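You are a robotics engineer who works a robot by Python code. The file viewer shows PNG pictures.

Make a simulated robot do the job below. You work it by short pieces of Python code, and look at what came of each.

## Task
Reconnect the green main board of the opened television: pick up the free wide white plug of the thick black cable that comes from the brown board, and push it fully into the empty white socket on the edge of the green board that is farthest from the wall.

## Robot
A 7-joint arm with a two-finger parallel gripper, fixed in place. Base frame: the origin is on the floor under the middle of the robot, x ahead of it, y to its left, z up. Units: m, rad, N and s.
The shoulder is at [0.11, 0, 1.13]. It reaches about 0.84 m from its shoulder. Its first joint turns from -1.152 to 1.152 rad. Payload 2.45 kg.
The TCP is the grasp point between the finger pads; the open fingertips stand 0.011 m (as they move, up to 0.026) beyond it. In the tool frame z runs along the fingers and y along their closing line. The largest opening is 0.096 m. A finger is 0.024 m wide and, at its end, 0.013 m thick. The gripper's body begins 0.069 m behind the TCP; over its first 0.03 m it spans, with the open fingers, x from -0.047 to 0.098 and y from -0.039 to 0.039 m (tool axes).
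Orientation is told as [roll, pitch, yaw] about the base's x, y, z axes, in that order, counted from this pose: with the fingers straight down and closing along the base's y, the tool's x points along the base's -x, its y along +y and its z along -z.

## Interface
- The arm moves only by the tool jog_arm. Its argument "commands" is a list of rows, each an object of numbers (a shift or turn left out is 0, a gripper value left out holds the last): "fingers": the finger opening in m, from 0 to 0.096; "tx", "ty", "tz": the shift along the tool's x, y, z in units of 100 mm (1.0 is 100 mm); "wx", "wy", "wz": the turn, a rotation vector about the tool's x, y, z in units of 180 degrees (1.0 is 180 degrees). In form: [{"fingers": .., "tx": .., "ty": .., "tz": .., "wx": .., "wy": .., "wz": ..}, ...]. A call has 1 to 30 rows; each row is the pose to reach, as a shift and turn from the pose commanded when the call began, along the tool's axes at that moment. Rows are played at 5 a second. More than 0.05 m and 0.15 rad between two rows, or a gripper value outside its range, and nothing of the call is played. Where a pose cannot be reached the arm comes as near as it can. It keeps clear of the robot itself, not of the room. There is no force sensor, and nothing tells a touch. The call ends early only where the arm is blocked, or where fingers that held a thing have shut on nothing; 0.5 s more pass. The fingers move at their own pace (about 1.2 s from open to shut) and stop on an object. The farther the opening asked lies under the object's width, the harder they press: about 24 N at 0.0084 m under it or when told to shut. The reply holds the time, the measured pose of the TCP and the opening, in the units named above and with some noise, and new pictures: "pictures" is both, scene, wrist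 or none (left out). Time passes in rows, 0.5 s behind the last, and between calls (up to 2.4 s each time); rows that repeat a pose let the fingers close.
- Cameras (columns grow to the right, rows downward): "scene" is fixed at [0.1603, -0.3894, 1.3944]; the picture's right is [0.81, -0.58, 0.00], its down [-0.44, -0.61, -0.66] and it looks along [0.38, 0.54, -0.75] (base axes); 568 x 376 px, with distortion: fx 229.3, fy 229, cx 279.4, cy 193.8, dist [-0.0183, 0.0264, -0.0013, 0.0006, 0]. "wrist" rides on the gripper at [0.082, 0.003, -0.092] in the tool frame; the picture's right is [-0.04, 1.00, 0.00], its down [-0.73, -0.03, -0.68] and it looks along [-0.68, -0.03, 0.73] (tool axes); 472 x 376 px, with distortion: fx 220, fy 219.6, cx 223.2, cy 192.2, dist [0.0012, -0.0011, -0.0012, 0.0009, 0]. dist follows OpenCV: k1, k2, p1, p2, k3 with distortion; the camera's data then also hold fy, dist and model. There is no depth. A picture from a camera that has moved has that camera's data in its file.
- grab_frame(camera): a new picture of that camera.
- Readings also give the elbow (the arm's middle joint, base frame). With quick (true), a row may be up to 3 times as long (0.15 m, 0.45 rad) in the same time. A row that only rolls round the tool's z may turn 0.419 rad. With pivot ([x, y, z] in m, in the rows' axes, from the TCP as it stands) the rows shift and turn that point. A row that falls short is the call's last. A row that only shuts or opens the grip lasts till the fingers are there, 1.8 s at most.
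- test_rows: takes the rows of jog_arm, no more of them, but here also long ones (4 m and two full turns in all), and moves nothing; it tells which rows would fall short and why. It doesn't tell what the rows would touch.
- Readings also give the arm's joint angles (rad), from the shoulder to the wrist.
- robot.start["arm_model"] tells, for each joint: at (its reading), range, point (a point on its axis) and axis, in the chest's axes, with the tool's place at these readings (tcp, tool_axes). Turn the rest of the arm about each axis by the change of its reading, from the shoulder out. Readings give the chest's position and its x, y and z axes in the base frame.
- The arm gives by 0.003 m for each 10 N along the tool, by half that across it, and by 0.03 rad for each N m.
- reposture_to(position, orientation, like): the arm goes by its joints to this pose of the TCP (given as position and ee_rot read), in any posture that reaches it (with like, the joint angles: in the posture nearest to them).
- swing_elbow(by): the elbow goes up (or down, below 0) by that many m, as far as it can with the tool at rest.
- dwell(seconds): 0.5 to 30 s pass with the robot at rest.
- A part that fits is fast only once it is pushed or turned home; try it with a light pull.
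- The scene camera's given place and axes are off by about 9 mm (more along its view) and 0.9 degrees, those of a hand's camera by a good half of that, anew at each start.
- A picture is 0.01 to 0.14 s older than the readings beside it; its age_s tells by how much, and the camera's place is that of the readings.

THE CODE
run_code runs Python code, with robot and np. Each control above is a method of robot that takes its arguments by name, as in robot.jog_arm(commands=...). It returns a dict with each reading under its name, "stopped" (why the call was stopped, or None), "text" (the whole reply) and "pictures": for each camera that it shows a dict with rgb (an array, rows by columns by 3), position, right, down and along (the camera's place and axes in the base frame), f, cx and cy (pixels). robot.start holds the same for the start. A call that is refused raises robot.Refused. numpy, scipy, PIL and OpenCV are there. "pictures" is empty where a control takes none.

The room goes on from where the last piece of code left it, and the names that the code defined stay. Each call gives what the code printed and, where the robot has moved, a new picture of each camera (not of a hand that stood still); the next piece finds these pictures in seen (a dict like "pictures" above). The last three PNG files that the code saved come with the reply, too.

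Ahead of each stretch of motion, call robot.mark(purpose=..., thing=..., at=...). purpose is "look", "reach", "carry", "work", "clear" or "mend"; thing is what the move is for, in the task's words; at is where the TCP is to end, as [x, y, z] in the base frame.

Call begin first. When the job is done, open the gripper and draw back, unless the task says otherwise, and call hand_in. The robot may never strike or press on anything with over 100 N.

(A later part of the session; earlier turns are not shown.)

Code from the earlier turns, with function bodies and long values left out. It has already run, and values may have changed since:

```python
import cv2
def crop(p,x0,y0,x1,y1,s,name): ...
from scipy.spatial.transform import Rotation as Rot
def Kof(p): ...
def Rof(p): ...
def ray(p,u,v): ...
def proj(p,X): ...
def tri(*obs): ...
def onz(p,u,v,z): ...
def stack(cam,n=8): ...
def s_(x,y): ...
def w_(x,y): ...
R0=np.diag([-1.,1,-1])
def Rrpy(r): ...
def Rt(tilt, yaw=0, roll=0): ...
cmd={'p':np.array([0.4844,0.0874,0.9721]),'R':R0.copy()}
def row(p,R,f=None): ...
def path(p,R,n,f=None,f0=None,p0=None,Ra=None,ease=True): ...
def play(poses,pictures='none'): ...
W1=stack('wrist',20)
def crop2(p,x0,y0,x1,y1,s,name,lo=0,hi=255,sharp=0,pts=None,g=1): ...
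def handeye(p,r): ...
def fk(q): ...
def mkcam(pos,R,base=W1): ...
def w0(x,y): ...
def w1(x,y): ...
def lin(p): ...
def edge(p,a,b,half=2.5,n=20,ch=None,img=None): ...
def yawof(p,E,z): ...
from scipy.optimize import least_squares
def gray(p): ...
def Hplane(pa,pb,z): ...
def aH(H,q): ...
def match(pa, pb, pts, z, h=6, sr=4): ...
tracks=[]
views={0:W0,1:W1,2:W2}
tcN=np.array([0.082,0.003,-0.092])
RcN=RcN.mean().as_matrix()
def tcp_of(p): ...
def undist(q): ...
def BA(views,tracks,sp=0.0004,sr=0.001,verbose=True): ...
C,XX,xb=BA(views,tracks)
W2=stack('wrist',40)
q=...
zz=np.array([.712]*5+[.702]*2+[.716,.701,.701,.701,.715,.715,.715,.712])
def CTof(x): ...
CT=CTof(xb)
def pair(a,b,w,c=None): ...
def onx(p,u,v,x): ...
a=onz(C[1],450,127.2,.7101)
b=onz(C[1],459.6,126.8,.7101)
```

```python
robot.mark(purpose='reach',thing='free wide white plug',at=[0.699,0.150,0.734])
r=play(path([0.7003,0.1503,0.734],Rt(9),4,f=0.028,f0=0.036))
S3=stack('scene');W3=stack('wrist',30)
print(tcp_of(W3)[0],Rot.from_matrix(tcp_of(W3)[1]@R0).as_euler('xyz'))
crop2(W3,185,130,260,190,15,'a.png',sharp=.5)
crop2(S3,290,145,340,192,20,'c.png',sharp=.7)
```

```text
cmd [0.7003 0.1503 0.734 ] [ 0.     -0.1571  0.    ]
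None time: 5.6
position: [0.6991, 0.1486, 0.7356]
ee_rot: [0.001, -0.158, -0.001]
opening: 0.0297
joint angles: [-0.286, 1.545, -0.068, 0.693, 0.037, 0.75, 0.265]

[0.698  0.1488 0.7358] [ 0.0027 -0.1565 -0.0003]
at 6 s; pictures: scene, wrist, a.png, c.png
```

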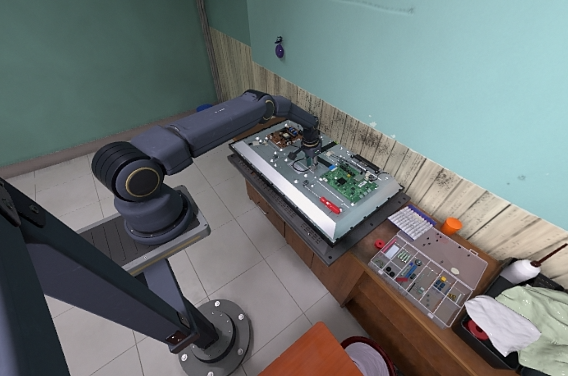

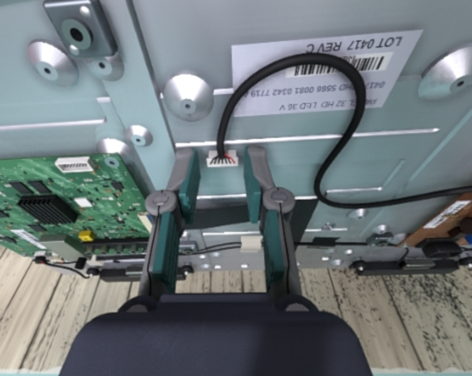

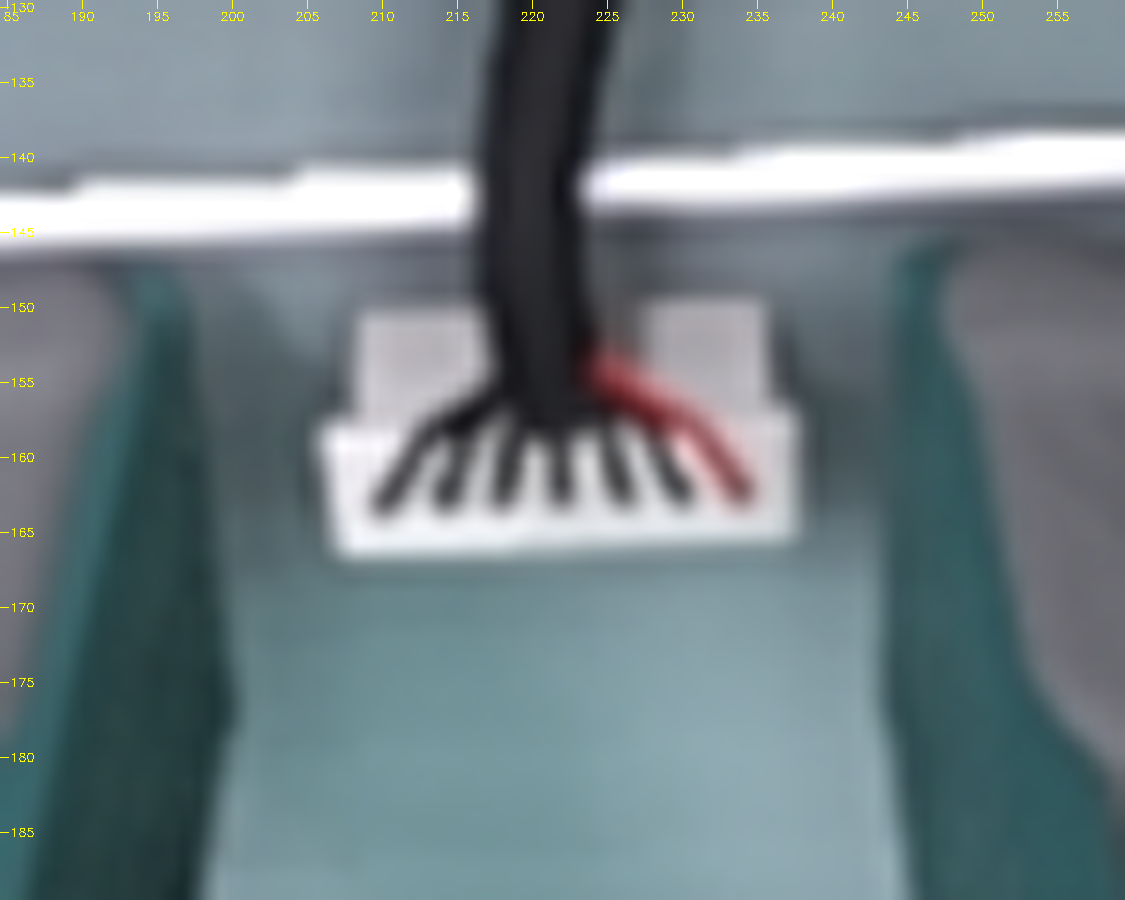

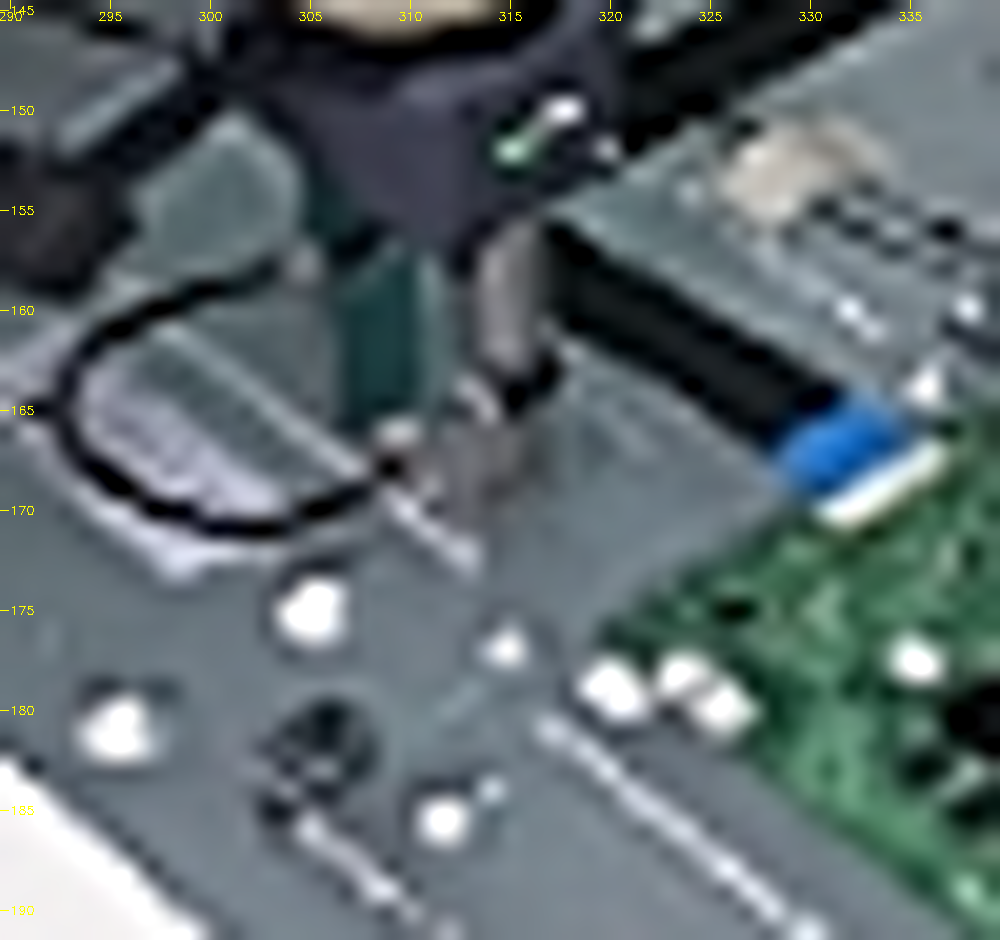

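```python
def guess(W,x):
    p,R=tcp_of(W);return mkcam(p+R@(tcN+x[:3]),R@Rot.from_rotvec(x[3:6]).as_matrix()@RcN,W)
def addview(k,W,ref=2,thr=0.965):
    views[k]=W;G=guess(W,xb)
    idx=[i for i,t in enumerate(tracks) if ref in t[1]]
    m=match(C[ref],G,np.array([tracks[i][1][ref] for i in idx]),XX[idx,2],h=5,sr=4);n=0
    for i,mm in zip(idx,m):
        if mm[2]>thr:tracks[i][1][k]=mm[:2];n+=1
    print('matched',n,'of',len(idx))
addview(3,W3)
C,XX,xb=BA(views,tracks)
CT=CTof(xb)
m3=match(C[2],C[3],q,zz,h=3,sr=2);m=match(C[2],C[1],q,zz,h=3,sr=2)
for a,b,c in zip(q,m,m3):print(a,round(c[2],3),tri((C[2],*a),(C[3],*c[:2]))[0],*tri((C[2],*a),(C[1],*b[:2]),(C[3],*c[:2]))[:1])
for a,b in [((137.3,164),(304.2,159)),((147.5,192.5),(296.3,190)),((107.5,219.5),(334,215)),((124,247),(320,244))]:print(*pair(a,b,.096))
def toolpose(c):
    R=Rof(c)@Rof(CT).T;return c['position']-R@CT['position'],R
p,R=toolpose(C[3]);print(p)
for u,v,x in[(220.6,147,.0105),(221.7,176,-.012)]:print(onx(CT,u,v,x),p+R@onx(CT,u,v,x))
print(np.arange(203,242));print(W3['rgb'][146:170,203:242,0])
```

```text
matched 69 of 83
he [ 0.      0.     -0.0004  0.0037  0.0011 -0.0026] [0.001  0.001  0.001  0.002  0.0019 0.0028] planes [0.7102 0.7016] [0.0012 0.0012]
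[[ 0.0003  0.0002  0.0001 -0.0001 -0.0001  0.0005]
 [-0.0006 -0.0003  0.0002  0.0006 -0.0005  0.0009]
 [-0.0001 -0.0002 -0.0001 -0.0004  0.0009 -0.0003]
 [ 0.0003  0.0003 -0.0003 -0.0001 -0.0001 -0.001 ]]
med px 0.04088269364786651
[212. 140.] 0.952 [0.7032 0.1387 0.7118] [0.7039 0.1386 0.7109]
[237. 139.] 0.986 [0.7026 0.1569 0.7122] [0.703  0.1569 0.7119]
[224. 140.] 0.986 [0.704  0.1474 0.7112] [0.7033 0.1475 0.7119]
[218. 140.] 0.987 [0.7036 0.1431 0.7114] [0.7036 0.1431 0.7115]
[230. 140.] 0.982 [0.7039 0.1518 0.7116] [0.7037 0.1518 0.7117]
[213. 129.] 0.964 [0.7023 0.1392 0.6998] [0.7005 0.1395 0.702 ]
[235. 129.] 0.96 [0.703  0.1557 0.6998] [0.7005 0.1557 0.7029]
[224. 132.] 0.947 [0.698  0.1476 0.7098] [0.6984 0.1476 0.7092]
[184. 123.] 0.981 [0.6963 0.1179 0.6995] [0.6967 0.1177 0.699 ]
[414. 108.] 0.994 [0.6903 0.2799 0.7006] [0.6907 0.2808 0.6998]
[194. 175.] -0.29 [0.7653 0.1151 0.6887] [0.7563 0.1173 0.6963]
[107. 144.] 0.99 [0.7014 0.0624 0.7148] [0.7015 0.0623 0.7147]
[ 83. 145.] 0.981 [0.7017 0.0444 0.7148] [0.702  0.044  0.7144]
[ 78. 137.] 0.995 [0.6947 0.0445 0.7145] [0.695 0.044 0.714]
[106. 133.] 0.994 [0.6943 0.0637 0.7113] [0.6942 0.0639 0.7115]
[ 0.0092 -0.0503  0.0124] [0.0092 0.0457 0.0124]
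[-0.0135 -0.0505  0.0124] [-0.0141  0.0455  0.0118]
[ 0.0111 -0.0499 -0.0312] [ 0.011   0.0461 -0.0314]
[-0.0101 -0.0501 -0.0311] [-0.0102  0.0459 -0.0313]
[0.6984 0.1492 0.7355]
[ 0.0105 -0.0019  0.0261] [0.6921 0.1473 0.7081]
[-0.012  -0.0022  0.0257] [0.7142 0.147  0.7121]
[203 204 205 206 207 208 209 210 211 212 213 214 215 216 217 218 219 220 221 222 223 224 225 226 227 228 229 230 231 232 233 234 235 236 237 238 239 240 241]
[[149 148 146 144 140 136 131 125 118 113 109 106  99  75  47  42  44  43  40  33  42  71  78  76  77  82  91  99 106 111 115 118 120 121 122 120 119 116 112]
 [130 132 132 131 128 125 122 117 112 108 104 101  96  72  46  41  43  42  40  33  41  70  79  79  78  83  92 100 107 111 114 118 120 121 120 119 117 114 110]
 [127 129 130 130 127 124 122 117 113 108 103 100  95  71  43  39  41  41  39  33  39  67  79  79  78  81  89  98 104 108 112 115 117 116 116 113 111 109 107]
 [121 126 127 127 124 121 122 119 115 110 106 103  99  76  45  36  40  40  38  33  37  63  78  81  82  90 100 110 116 120 122 124 121 112 109 107 106 104 102]
 [112 120 122 122 119 121 135 138 137 136 135 133 131 109  63  37  38  39  38  33  34  56  78  85  99 123 142 151 156 158 160 159 145 114 102 101 100  98  96]
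 [103 113 116 116 113 128 165 174 172 171 170 170 168 146  86  39  36  38  38  34  31  50  80  89 106 137 158 164 166 168 170 170 155 110  94  95  95  94  92]
 [ 94 104 110 111 108 130 175 184 182 181 179 178 177 162  99  42  34  38  38  35  31  50  86  96 111 141 161 166 167 169 171 173 158 106  84  89  92  91  89]
 [ 87  94 100 103 105 133 178 187 185 183 181 179 180 170 111  49  33  37  38  36  37  64 105 112 122 148 164 168 170 171 174 175 162 106  78  83  88  89  87]
 [ 82  85  89  92 100 135 183 191 187 186 184 183 182 169 115  53  32  35  37  38  45  79 121 136 146 163 172 174 174 175 177 179 167 111  78  79  84  86  86]
 [ 81  82  84  85  94 135 187 195 192 191 188 185 174 144  90  44  32  34  36  37  45  73 107 133 157 178 184 183 181 181 181 183 172 119  81  74  76  79  80]
 [ 79  80  81  82  91 135 189 198 196 194 186 169 137  94  55  43  36  35  37  39  45  58  76 100 129 158 177 185 187 185 184 184 175 135 100  76  71  71  73]
 [ 77  79  80  93 117 149 192 199 197 186 157 116  74  47  54  67  49  37  40  42  44  52  60  86 100 118 145 164 180 190 193 190 187 171 142  94  70  69  69]
 [ 76  77  86 130 178 195 209 211 202 160 104  72  47  58  95  94  61  51  48  52  69  81  77 114 118 102 136 164 164 185 205 205 203 197 169 109  73  69  69]
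 [ 75  76  93 156 219 232 233 231 203 127  92 109  78  94 136  98  72 105  84  75 124 137  95 131 157 113 141 199 177 166 196 207 205 196 169 110  74  70  70]
 [ 76  77  90 147 214 230 230 220 165 105 137 142  91 119 151  90  92 160 125  92 158 175 102 119 178 130 119 198 200 162 170 198 204 196 168 110  76  72  71]
 [ 77  78  84 132 205 225 222 191 121 114 158 130  97 148 160  90 107 177 137  94 164 191 116 103 172 158 103 150 201 187 155 173 197 197 170 114  80  76  75]
 [ 78  80  80 122 200 224 207 146 104 149 163 103 106 169 159  98 135 187 147 100 161 196 143 103 162 185 125 110 181 202 163 146 184 196 172 117  84  80  79]
 [ 81  83  83 117 194 221 191 126 136 185 182 124 142 188 172 136 173 201 173 142 178 204 181 145 173 204 176 147 187 212 189 169 191 197 174 121  90  85  84]
 [ 84  87  88 114 183 220 207 177 193 217 216 192 202 217 212 200 214 217 206 197 206 213 211 200 205 215 210 199 209 216 210 202 204 199 174 125  98  94  93]
 [ 85  89  91 111 172 219 225 219 223 228 228 226 226 226 226 224 222 215 212 211 209 208 209 208 206 206 205 202 201 201 199 196 192 185 163 124 104 101  99]
 [ 85  89  92 105 150 198 208 206 205 204 203 202 200 197 196 194 185 179 177 175 170 167 165 163 160 158 157 155 153 151 148 147 144 140 128 112 106 104 104]
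 [ 86  90  93  97 112 131 137 138 138 138 138 137 137 136 136 136 134 133 133 132 130 129 128 128 127 128 128 128 127 127 126 126 125 123 118 113 111 109 110]
 [ 89  92  95  97  99 103 107 108 109 109 110 110 110 111 112 113 115 116 117 119 119 120 120 122 123 124 125 127 127 127 127 126 126 124 121 118 116 116 115]
 [ 92  93  96  98 100 102 106 107 107 107 108 108 107 108 110 111 113 114 115 117 119 121 123 125 126 128 129 130 131 131 130 129 129 128 125 123 122 122 121]]
at 6 s; pictures: none, as the robot has not moved
```

```python
def measure(c,segs,half=1.6,ch=0):
    out=[]
    for A,B in segs:
        a,b=proj(c,[A,B]);n=max(3,int(np.linalg.norm(a-b)))
        out.append(edge(c,a,b,half=half,n=n,ch=ch))
    return out
def lres(c,segs,E):
    o=[]
    for (A,B),e in zip(segs,E):
        a,b=proj(c,[A,B]);t=(b-a)/np.linalg.norm(b-a);o.append((e-a)@[-t[1],t[0]])
    return o
def plugsegs(pose,d):
    wb,db,h,wf,df=d;R=Rot.from_euler('xyz',pose[3:6]).as_matrix()
    L=[([-db/2,-wb/2+.001,0],[-db/2,-wb/2+.004,0]),([-db/2,wb/2-.004,0],[-db/2,wb/2-.001,0]),
       ([-db/2,-wb/2,.002],[-db/2,-wb/2,.006]),([-db/2,wb/2,.002],[-db/2,wb/2,.006]),
       ([-df/2+.001,-wf/2,h],[df/2-.0015,-wf/2,h]),([-df/2+.001,wf/2,h],[df/2-.0015,wf/2,h]),
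       ([df/2,-wf/2+.0015,h],[df/2,wf/2-.0015,h])]
    return [(pose[:3]+R@a,pose[:3]+R@b) for a,b in L]
pp=np.array([0.7025,0.1478,0.7016,0,0,0.]);pd=np.array([.0178,.0052,.0100,.0197,.0068])
for it in range(3):
    E={k:measure(C[k],plugsegs(pp,pd)) for k in(1,2,3)}
    def f(x):
        sg=plugsegs(np.r_[x[:3],0,0,x[3]],[x[4],pd[1],x[5],x[6],pd[4]])
        return np.concatenate([np.concatenate(lres(C[k],sg,E[k])) for k in E])
    s=least_squares(f,np.r_[pp[:3],pp[5],pd[0],pd[2],pd[3]],x_scale=1e-3);x=s.x
    pp=np.r_[x[:3],0,0,x[3]];pd[[0,2,3]]=x[4:]
print(pp,pd,s.fun.std())
for k in E:print(k,[round(e.mean(),2) for e in lres(C[k],plugsegs(pp,pd),E[k])])
zt=pp[2]+pd[2]
print('front top edge',onz(C[3],209,158.1,zt),'wire foot',onz(C[3],222,163.0,zt),'rear',onz(C[3],222,166.2,zt))
def socksegs(x):
    p=x[:3];R=Rot.from_euler('z',x[3]).as_matrix();w,d,h=x[4:7]
    L=[([-d/2,-w/2+.003,0],[-d/2,w/2-.001,0]),([d/2,-w/2+.001,h],[d/2,w/2-.003,h]),
       ([-d/2+.0015,-w/2,h],[d/2-.001,-w/2,h]),([-d/2+.0015,w/2,h],[d/2-.0015,w/2,h]),
       ([-d/2,-w/2,.0015],[-d/2,-w/2,h-.0015]),([-d/2,w/2,.0015],[-d/2,w/2,h-.0015])]
    return [(p+R@a,p+R@b) for a,b in L]
sk=np.array([0.6986,0.0543,0.7102,0.03,.0211,.0084,.005])
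def fitsock(ks,sk,use=None):
    for it in range(3):
        E={k:measure(C[k],socksegs(sk),half=1.2) for k in ks}
        def f(x):return np.concatenate([np.concatenate([e for i,e in enumerate(lres(C[k],socksegs(x),E[k])) if use is None or k not in use or i in use[k]]) for k in E])
        s=least_squares(f,sk,x_scale=1e-3,loss='soft_l1',f_scale=.1);sk=s.x
    print(sk,s.fun.std())
    for k in E:print(k,[round(np.median(e),2) for e in lres(C[k],socksegs(sk),E[k])])
    return sk
sk=fitsock((1,2,3),sk)
crop2(W3,48,148,102,180,22,'b.png',g=1.3,pts=[(proj(C[3],s_),(255,0,0)) for s_ in socksegs(sk)])
crop2(W3,198,142,248,174,24,'a.png',g=1.3,pts=[(proj(C[3],s_),(255,0,0)) for s_ in plugsegs(pp,pd)])
```

```text
[0.7024 0.1477 0.7019 0.     0.     0.0031] [0.018  0.0052 0.009  0.0201 0.0068] 0.12282431805476621
1 [np.float64(-0.14), np.float64(0.07), np.float64(0.27), np.float64(0.08), np.float64(0.06), np.float64(0.03), np.float64(0.01)]
2 [np.float64(-0.15), np.float64(0.17), np.float64(0.08), np.float64(-0.06), np.float64(-0.07), np.float64(0.0), np.float64(-0.06)]
3 [np.float64(0.03), np.float64(-0.01), np.float64(-0.21), np.float64(-0.01), np.float64(0.02), np.float64(-0.02), np.float64(0.04)]
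front top edge [0.6984 0.1397 0.7109] wire foot [0.703  0.1477 0.7109] rear [0.706  0.1476 0.7109]
[0.699  0.0537 0.7095 0.034  0.0216 0.0082 0.0051] 0.10542916306622066
1 [np.float64(-0.05), np.float64(0.07), np.float64(0.17), np.float64(-0.02), np.float64(-0.13), np.float64(0.14)]
2 [np.float64(-0.06), np.float64(-0.05), np.float64(0.02), np.float64(-0.06), np.float64(-0.04), np.float64(0.06)]
3 [np.float64(0.06), np.float64(-0.02), np.float64(-0.0), np.float64(0.03), np.float64(-0.06), np.float64(0.03)]
at 6 s; pictures: b.png, a.png
```

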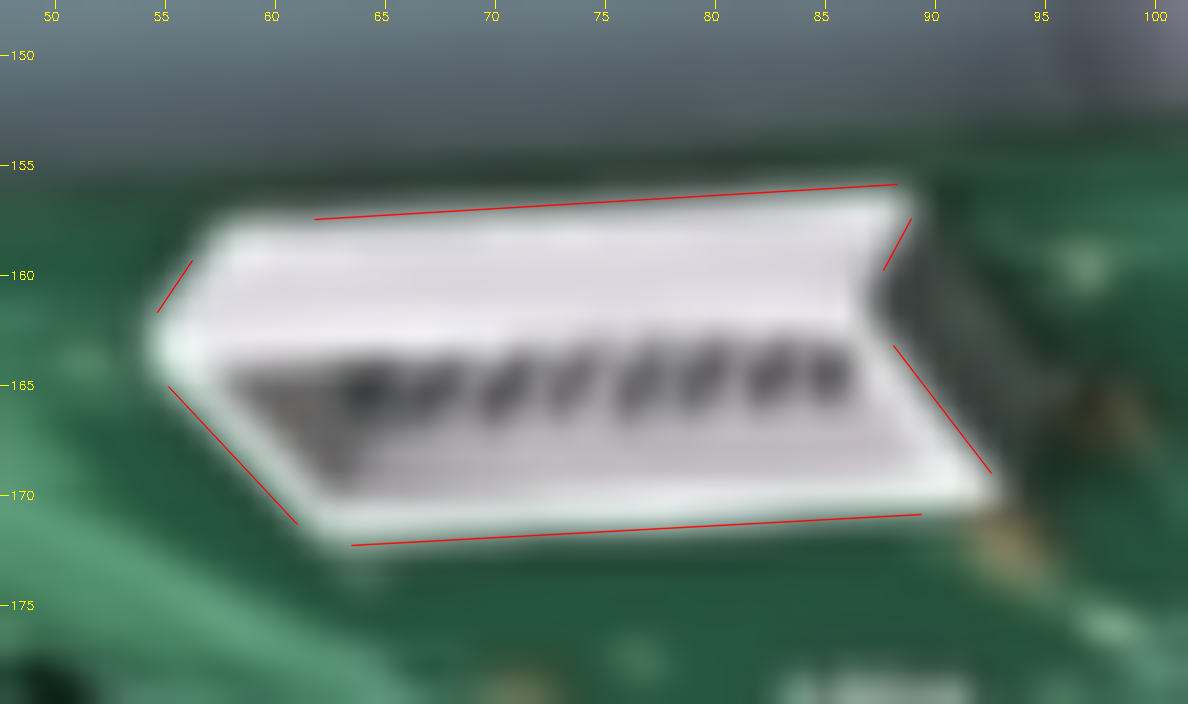

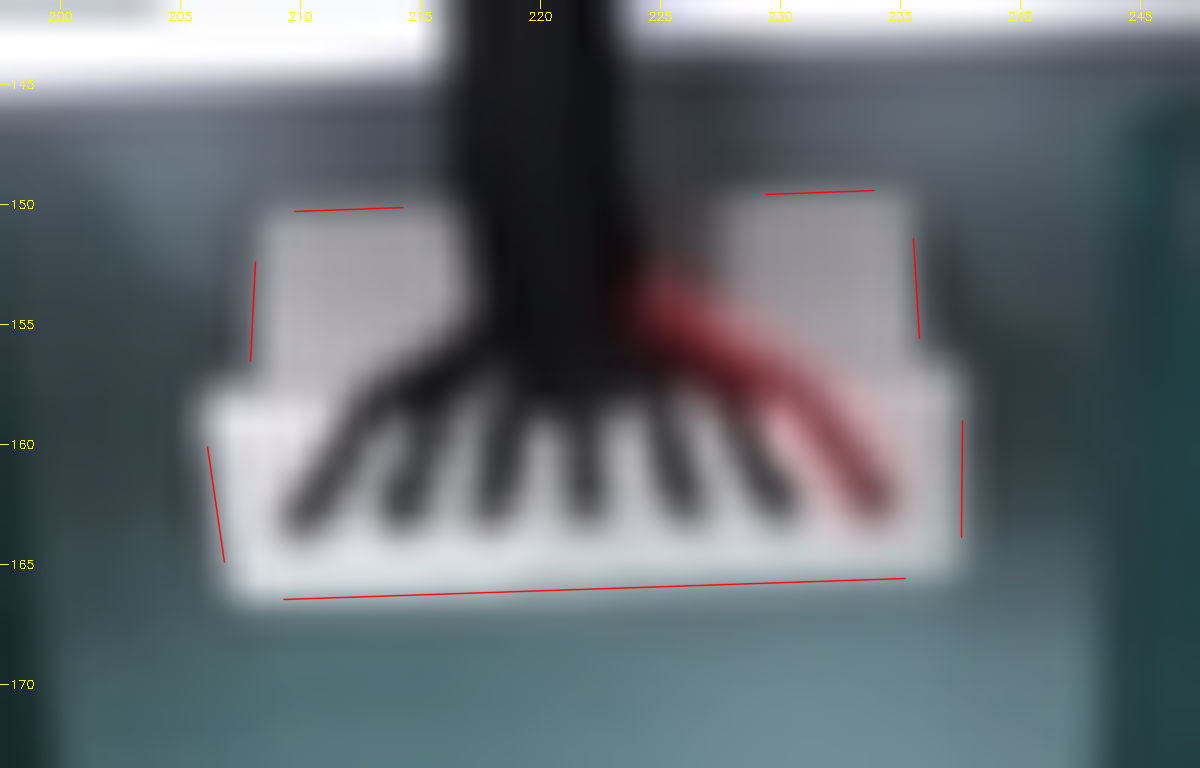

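```python
pp3=pp.copy()
robot.mark(purpose='reach',thing='free wide white plug',at=[0.698,0.149,0.7335])
g=np.array([0.7000,0.1506,0.7319])
r=play([(g,Rt(9),0.028),(g,Rt(9),0.024),(g,Rt(9),0.012),(g,Rt(9),0.012)])
W4=stack('wrist',30)
print(tcp_of(W4)[0],Rot.from_matrix(tcp_of(W4)[1]@R0).as_euler('xyz'))
addview(4,W4,ref=3)
C,XX,xb=BA(views,tracks);CT=CTof(xb)
crop2(W4,185,130,260,190,15,'a.png',sharp=.5,pts=[(proj(C[4],s_),(255,0,0)) for s_ in plugsegs(pp,pd)])
p,R=toolpose(C[4]);print(p)
```

```text
cmd [0.7    0.1506 0.7319] [ 0.     -0.1571  0.    ]
None time: 6.8
position: [0.6981, 0.15, 0.7321]
ee_rot: [0.001, -0.158, -0.001]
opening: 0.0197
joint angles: [-0.286, 1.552, -0.068, 0.686, 0.037, 0.75, 0.267]

[0.6976 0.1493 0.732 ] [ 0.0037 -0.1567 -0.0016]
matched 63 of 69
he [ 0.0001  0.     -0.0004  0.0043  0.002  -0.0028] [0.001  0.001  0.001  0.0019 0.0018 0.0027] planes [0.7097 0.7011] [0.0012 0.0012]
[[ 0.0003  0.0002  0.0002 -0.0001 -0.0002  0.0004]
 [-0.0007 -0.0003  0.      0.0007 -0.0005  0.0008]
 [-0.0003 -0.0002 -0.0004 -0.0003  0.0007 -0.0004]
 [ 0.0002  0.0003 -0.0005  0.     -0.0005 -0.0013]
 [ 0.0004  0.0001  0.0009 -0.0005  0.0006  0.0004]]
med px 0.041891972534817655
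[0.6979 0.1494 0.7329]
at 7 s; pictures: scene, wrist, a.png
```

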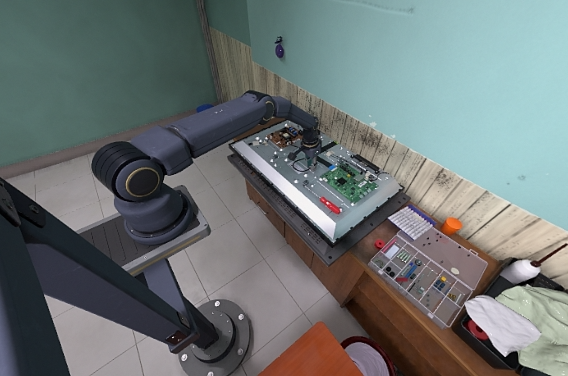

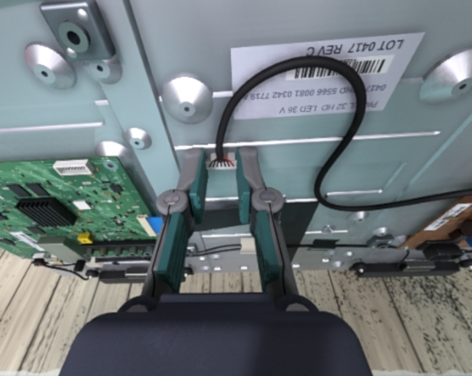

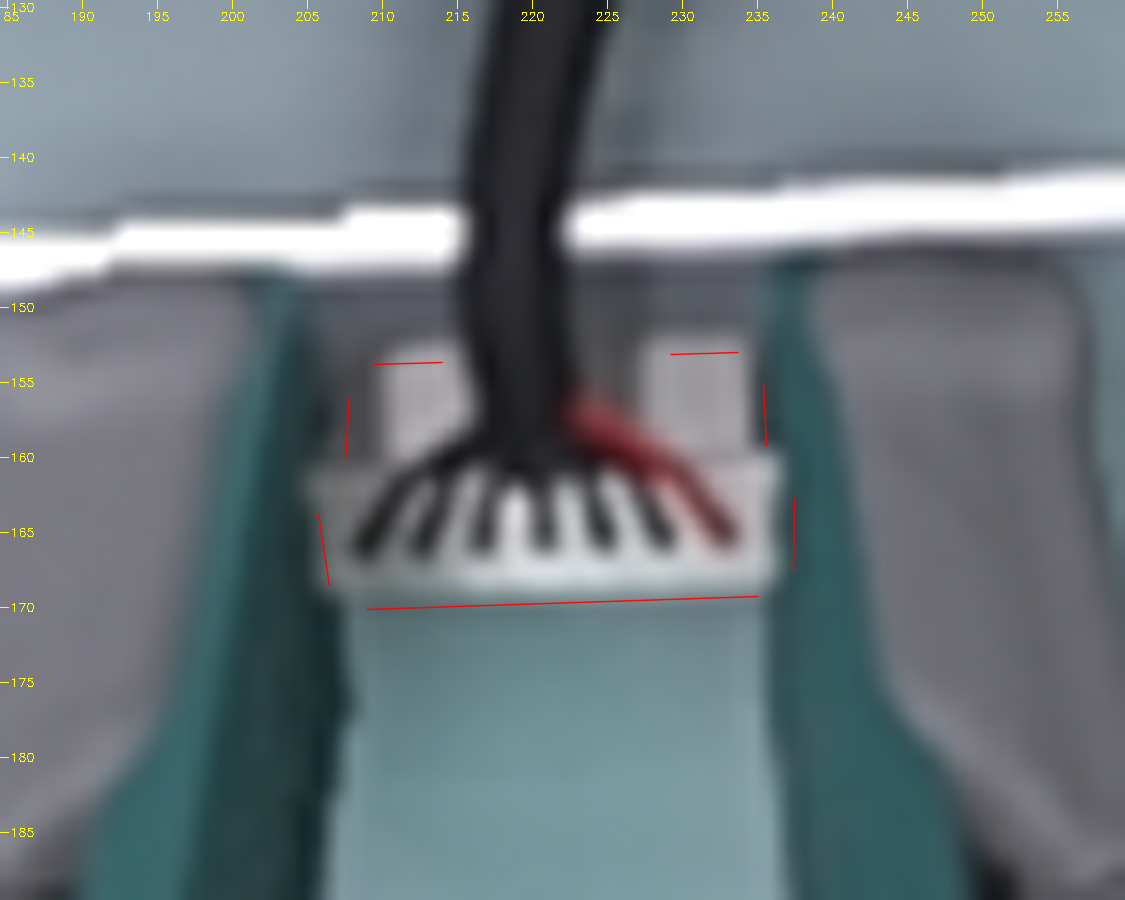

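```python
def fitplug0():
    global pp,pd
    for it in range(3):
        E={k:measure(C[k],plugsegs(pp,pd)) for k in(1,2,3)}
        def f(x):
            sg=plugsegs(np.r_[x[:3],0,0,x[3]],[x[4],pd[1],x[5],x[6],pd[4]])
            return np.concatenate([np.concatenate(lres(C[k],sg,E[k])) for k in E])
        s=least_squares(f,np.r_[pp[:3],pp[5],pd[0],pd[2],pd[3]],x_scale=1e-3);x=s.x
        pp=np.r_[x[:3],0,0,x[3]];pd[[0,2,3]]=x[4:]
    print(pp,pd,s.fun.std())
fitplug0();sk=fitsock((1,2,3,4),sk)
E4=measure(C[4],plugsegs(pp,pd));print([round(np.median(e),2) for e in lres(C[4],plugsegs(pp,pd),E4)])
mm=match(C[3],C[4],np.array([[222,162.],[214,163],[230,162]]),0.711,h=4,sr=2);print(mm[:,:2]-aH(Hplane(C[3],C[4],.711),np.array([[222,162.],[214,163],[230,162]])),mm[:,2])
cab=np.array([onz(C[1],u,v,z) for u,v,z in[(243,116,.714),(245,95,.712),(255,72,.708),(275,53,.705),(305,43,.704),(330,48,.704),(344,70,.704),(338,97,.704),(322,123,.704),(314,145,.704),(325,161,.704),(355,161,.706),(400,150,.712),(443,143,.72)]])
print(cab,np.linalg.norm(np.diff(cab,axis=0),axis=1).sum(),np.linalg.norm(cab[-1]-[.692,.054,.722]))
print('bump',tri((C[1],223,77),(C[4],187.5,107.5)),'bracket',tri((C[1],159.5,27),(C[4],73.5,38.5)))
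```

```text
[0.7022 0.1477 0.7014 0.     0.     0.0034] [0.018  0.0052 0.0091 0.0201 0.0068] 0.12353561472214265
[0.6987 0.0536 0.7091 0.034  0.0216 0.0082 0.0051] 0.11862170068581712
1 [np.float64(-0.07), np.float64(0.09), np.float64(0.18), np.float64(-0.01), np.float64(-0.12), np.float64(0.15)]
2 [np.float64(-0.08), np.float64(-0.03), np.float64(0.02), np.float64(-0.07), np.float64(-0.03), np.float64(0.07)]
3 [np.float64(0.02), np.float64(-0.02), np.float64(-0.03), np.float64(-0.01), np.float64(-0.07), np.float64(0.03)]
4 [np.float64(0.07), np.float64(-0.01), np.float64(0.08), np.float64(0.03), np.float64(-0.15), np.float64(0.08)]
[np.float64(-0.04), np.float64(-0.17), np.float64(-0.32), np.float64(0.8), np.float64(0.28), np.float64(0.99), np.float64(0.01)]
[[-0.795   0.0122]
 [-0.8103 -0.0946]
 [-0.7618  0.0697]] [0.9691 0.6964 0.9683]
[[0.6936 0.1472 0.714 ]
 [0.6761 0.1482 0.712 ]
 [0.6609 0.155  0.708 ]
 [0.6499 0.1683 0.705 ]
 [0.645  0.1878 0.704 ]
 [0.6487 0.2058 0.704 ]
 [0.664  0.2215 0.704 ]
 [0.6857 0.2254 0.704 ]
 [0.7111 0.2207 0.704 ]
 [0.738  0.2214 0.704 ]
 [0.7622 0.2405 0.704 ]
 [0.7614 0.272  0.706 ]
 [0.7407 0.3047 0.712 ]
 [0.7255 0.3302 0.72  ]] 0.31980675150037474 0.27822505527718344
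bump (array([0.6651, 0.1314, 0.7045]), [np.float64(0.00020591486983204937), np.float64(0.00020591486983208371)]) bracket (array([0.6297, 0.094 , 0.7125]), [np.float64(0.00019931055498860167), np.float64(0.00019931055498854518)])
at 7 s; pictures: none, as the robot has not moved
```

```python
pp4=pp.copy();pp4[1]-=0.0005
Rp=Rot.from_euler('xyz',pp4[3:]).as_matrix()
plug_c=(Rof(C[4]).T@(pp4[:3]-C[4]['position']),Rof(C[4]).T@Rp)
tgt=np.array([0.6965,0.0569,0.7517])
robot.mark(purpose='carry',thing='white plug to the empty white socket of the green board',at=[0.695,0.056,0.742])
a=cmd['p'].copy();b=a+[0,0.0,0.035];c=tgt+[0,0.004,0.018];n=12;poses=[]
for i in range(1,n+1):
    s=0.5-0.5*np.cos(np.pi*i/n)
    poses.append(((1-s)**3*a+3*s*(1-s)**2*b+3*s*s*(1-s)*c+s**3*tgt,Rt(9,1.7*s),None))
r=play(poses)
W5=stack('wrist',30);S5=stack('scene')
print(tcp_of(W5)[0],Rot.from_matrix(tcp_of(W5)[1]@R0).as_euler('xyz'))
crop2(W5,185,120,260,180,16,'a.png',sharp=.5)
```

```text
cmd [0.6965 0.0569 0.7517] [-0.     -0.1571  0.0297]
None time: 9.5
position: [0.6955, 0.0574, 0.7518]
ee_rot: [0.0, -0.159, 0.025]
opening: 0.0197
joint angles: [-0.117, 1.408, -0.03, 0.941, 0.021, 0.637, 0.073]

[0.6951 0.0581 0.7533] [-0.0009 -0.1567  0.0258]
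at 10 s; pictures: scene, wrist, a.png
```

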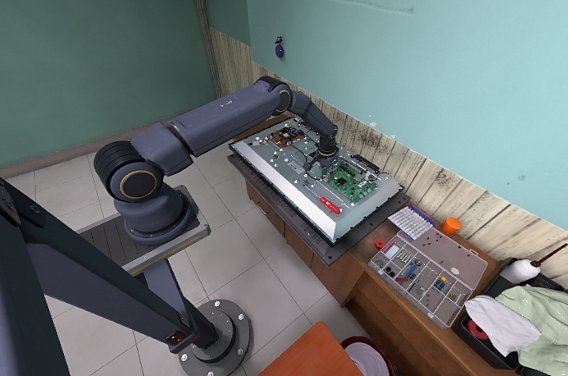

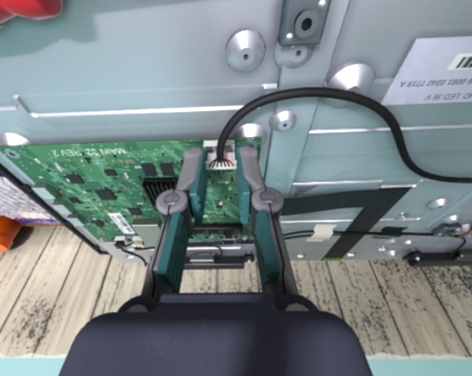

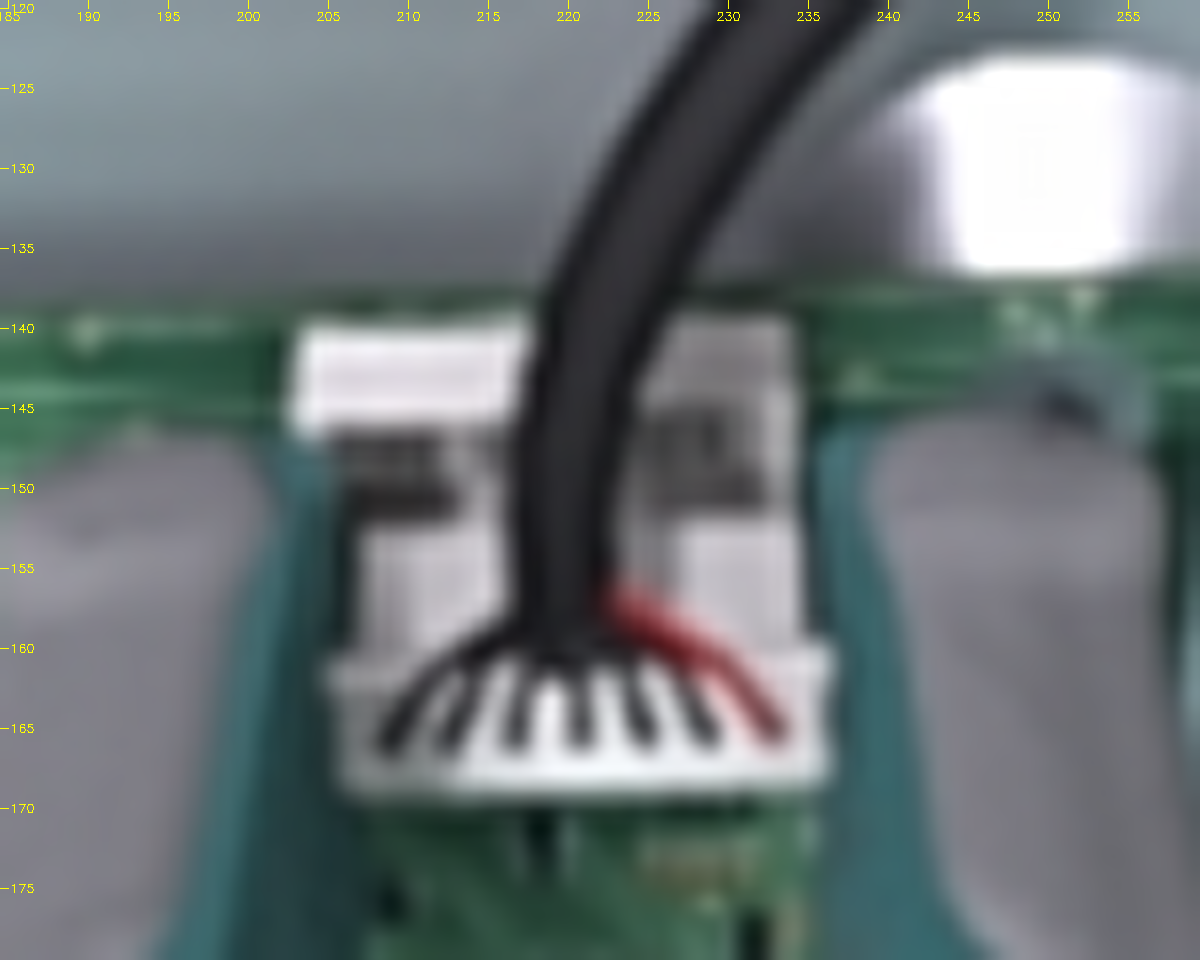

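```python
addview(5,W5,ref=2,thr=0.95)
C,XX,xb=BA(views,tracks,sp=0.0005,verbose=False)
mask=np.zeros((376,472),np.uint8)
cv2.fillPoly(mask,[np.array([[12,152],[178,146],[174,158],[128,160],[128,190],[148,215],[60,212]])],255)
cv2.fillPoly(mask,[np.array([[213,176],[231,176],[232,215],[211,215]])],255)
np5=cv2.goodFeaturesToTrack(gray(W5),70,0.01,6,mask=mask)[:,0].astype(float)
l5=np.array([[417,39],[385,104],[408,84],[420,83],[432,83],[444,82],[456,82],[450,99],[460,62],[440,99]],float)
f5=np.array([[245.5,56.5],[286,122.5],[306.5,24.5],[298,54.5],[322,232],[387,232]],float)
for P_,kd,z in((np5,'b',.7095),(l5,'l',.701),(f5,'f',np.array([.704,.703,.7125,.704,.70,.70]))):
    ms={k:match(C[5],C[k],P_,z,h=5,sr=3) for k in(1,2,3,4)};n=0
    for i in range(len(P_)):
        o={5:P_[i]};o.update({k:ms[k][i,:2] for k in ms if ms[k][i,2]>0.955})
        if len(o)>2:tracks.append([kd,o]);n+=1
    print(kd,n)
C,XX,xb=BA(views,tracks,sp=0.0005);CT=CTof(xb)
fitplug0();sk=fitsock((1,2,3,4),sk)
pp4=pp.copy();pp4[1]-=0.0005;Rp=Rot.from_euler('xyz',pp4[3:]).as_matrix()
plug_c=(Rof(C[4]).T@(pp4[:3]-C[4]['position']),Rof(C[4]).T@Rp)
def plugin(c):return np.r_[c['position']+Rof(c)@plug_c[0],Rot.from_matrix(Rof(c)@plug_c[1]).as_euler('xyz')]
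p5=plugin(C[5]);print(p5,p5[:3]-sk[:3])
print([round(np.median(e),2) for e in lres(C[5],plugsegs(p5,pd),measure(C[5],plugsegs(p5,pd)))])
print([np.round(e,2) for e in lres(C[5],socksegs(sk),measure(C[5],socksegs(sk)))])
crop2(W5,195,132,245,174,24,'a.png',pts=[(proj(C[5],s_),(255,0,0)) for s_ in plugsegs(p5,pd)]+[(proj(C[5],s_),(0,0,255)) for s_ in socksegs(sk)])
```

```text
matched 27 of 83
b 13
l 5
f 5
he [ 0.0001  0.0001 -0.0004  0.0028  0.0026 -0.0025] [0.001  0.001  0.0011 0.0014 0.0018 0.0025] planes [0.7099 0.7014] [0.0012 0.0012]
[[ 0.0007  0.0002  0.0002 -0.0004  0.0001  0.0007]
 [-0.0006 -0.0003  0.0002  0.0008 -0.0003  0.0007]
 [-0.0002 -0.0001 -0.0001 -0.0001  0.0012 -0.0005]
 [ 0.0002  0.0004 -0.0003  0.0002 -0.0006 -0.0012]
 [ 0.0004  0.0003  0.0012 -0.0006  0.      0.0002]
 [-0.0006 -0.0006 -0.0012  0.     -0.0001  0.0001]]
med px 0.04285755707375882
[0.7021 0.148  0.7017 0.     0.     0.0019] [0.018  0.0052 0.009  0.0201 0.0068] 0.119564430512323
[0.6986 0.054  0.7092 0.0326 0.0215 0.0082 0.0051] 0.11661764436145447
1 [np.float64(-0.07), np.float64(0.09), np.float64(0.15), np.float64(-0.05), np.float64(-0.14), np.float64(0.12)]
2 [np.float64(-0.06), np.float64(-0.02), np.float64(0.03), np.float64(-0.06), np.float64(-0.03), np.float64(0.07)]
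3 [np.float64(0.02), np.float64(-0.02), np.float64(-0.02), np.float64(0.01), np.float64(-0.06), np.float64(0.05)]
4 [np.float64(0.06), np.float64(-0.03), np.float64(0.06), np.float64(0.01), np.float64(-0.16), np.float64(0.07)]
[ 0.6987  0.0554  0.7207 -0.0039 -0.0002  0.0285] [0.0001 0.0015 0.0114]
[np.float64(-0.54), np.float64(-0.38), np.float64(-0.35), np.float64(-0.04), np.float64(-0.5), np.float64(0.31), np.float64(0.07)]
[array([-0.04,  0.06,  0.2 ,  0.23,  0.24,  0.19,  0.18,  0.15,  0.03, -0.29, -0.25, -1.5 ,  0.92, -1.23,  0.89,  0.88, -0.55,  1.19,  0.22, -0.12, -0.03,  0.07,  0.15,  0.19,  0.29]), array([-1.5 ,  1.24, -1.34, -1.34, -1.3 , -1.28, -1.27, -1.29, -1.32, -1.27, -1.13, -1.01,  1.09, -0.15,  1.45, -1.27,  1.35,  1.41,  1.4 , -1.15, -1.12, -1.17, -1.17, -1.19, -1.19]), array([-0.45, -0.89,  1.4 ,  1.35,  1.01,  1.02]), array([-0.03,  0.1 ,  0.16,  0.15,  0.13]), array([-0.49, -0.4 , -0.44]), array([0.29, 0.26, 0.2 ])]
at 10 s; pictures: a.png
```

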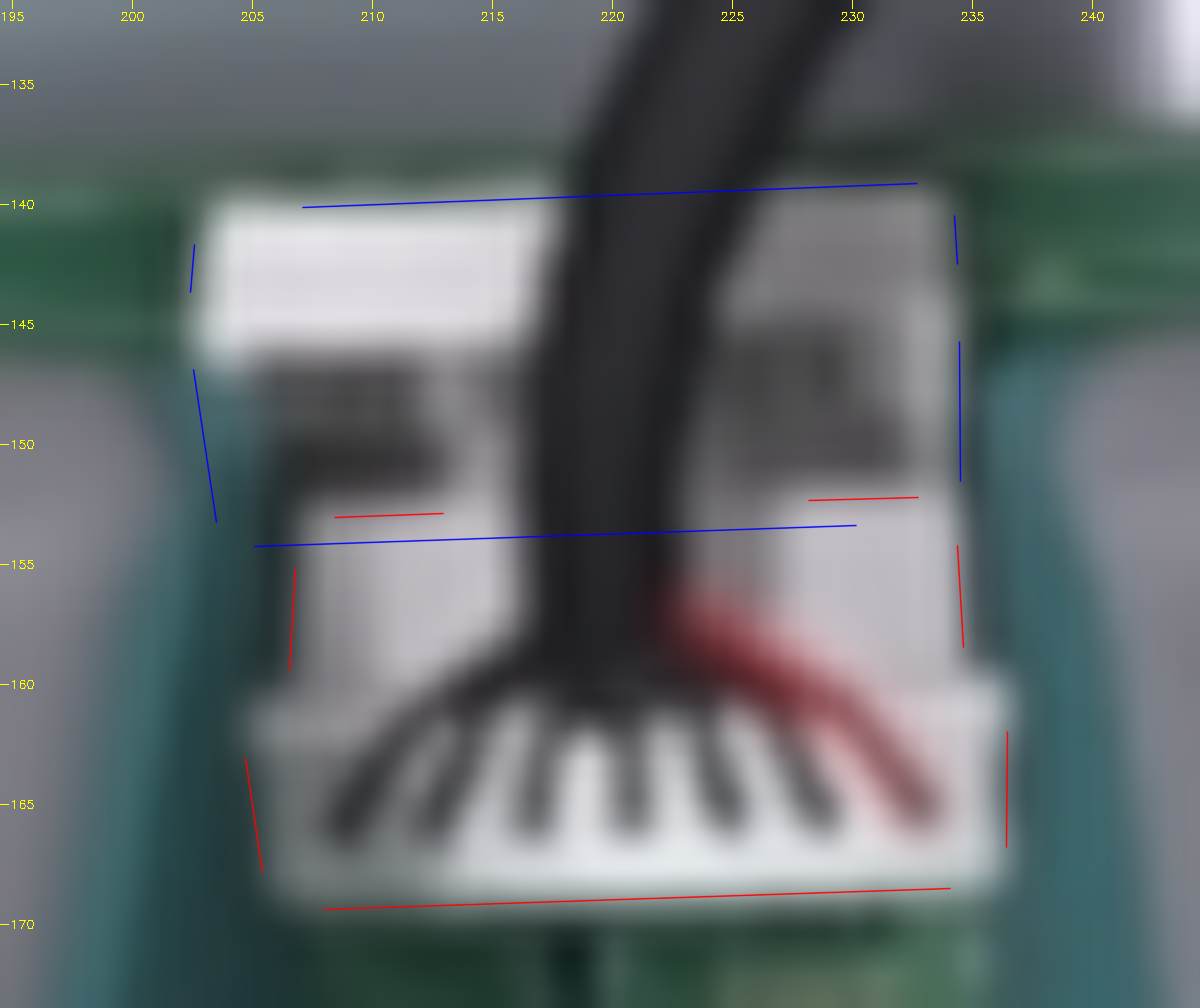

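```python
sk=fitsock((1,2,3,4,5),sk,use={5:(3,4,5)})
print('front gap',(p5[0]-pd[1]/2)-(sk[0]-sk[5]/2),'side gap',(sk[4]-pd[0])/2,'dy',p5[1]-sk[1],'above rim',p5[2]-sk[2]-sk[6])
print(np.sort(XX[[t[0]=='b' and 5 in t[1] for t in tracks],2]))
print(XX[[t[0]!='b' and 5 in t[1] for t in tracks]])
# rib on which the plug stood: left end of its bright slope, seen from both sides
crop2(W5,300,118,350,170,18,'a.png');crop2(W3,165,135,215,187,18,'b.png');crop2(W2,172,112,222,164,18,'c.png')
```

```text
[0.6987 0.0539 0.7092 0.0319 0.0215 0.0082 0.0051] 0.1247388987400141
1 [np.float64(-0.07), np.float64(0.08), np.float64(0.15), np.float64(-0.09), np.float64(-0.14), np.float64(0.1)]
2 [np.float64(-0.07), np.float64(-0.03), np.float64(0.04), np.float64(-0.09), np.float64(-0.02), np.float64(0.07)]
3 [np.float64(0.02), np.float64(-0.01), np.float64(0.0), np.float64(-0.01), np.float64(-0.03), np.float64(0.04)]
4 [np.float64(0.06), np.float64(-0.03), np.float64(0.08), np.float64(-0.01), np.float64(-0.13), np.float64(0.06)]
5 [np.float64(0.16), np.float64(-0.93), np.float64(0.7), np.float64(0.05), np.float64(-0.41), np.float64(0.18)]
front gap 0.0015081719673889493 side gap 0.0017625881549247786 dy 0.0014914998375345975 above rim 0.006355218811289691
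[0.7093 0.7095 0.7095 0.7096 0.7096 0.7097 0.7097 0.7097 0.7097 0.7097 0.7097 0.7097 0.7098 0.7098 0.7098 0.7098 0.7099 0.7099 0.7099 0.7099 0.7099 0.7099 0.71   0.71   0.7101 0.7101 0.7102 0.7103 0.7103 0.7104 0.7106]
[[0.6409 0.1611 0.702 ]
 [0.6619 0.176  0.7013]
 [0.6617 0.1832 0.7013]
 [0.6614 0.1903 0.7013]
 [0.6616 0.1976 0.7014]
 [0.6701 0.182  0.7013]
 [0.6704 0.2047 0.7014]
 [0.8415 0.2516 0.7019]
 [0.8378 0.2699 0.7019]
 [0.6396 0.1553 0.7014]
 [0.6619 0.179  0.7013]
 [0.6614 0.1855 0.7013]
 [0.6615 0.1925 0.7014]
 [0.6719 0.1911 0.7014]
 [0.6446 0.0692 0.7059]
 [0.6298 0.0945 0.7125]
 [0.6441 0.0958 0.706 ]
 [0.8401 0.1751 0.7031]
 [0.8429 0.255  0.7027]]
at 10 s; pictures: a.png, b.png, c.png
```

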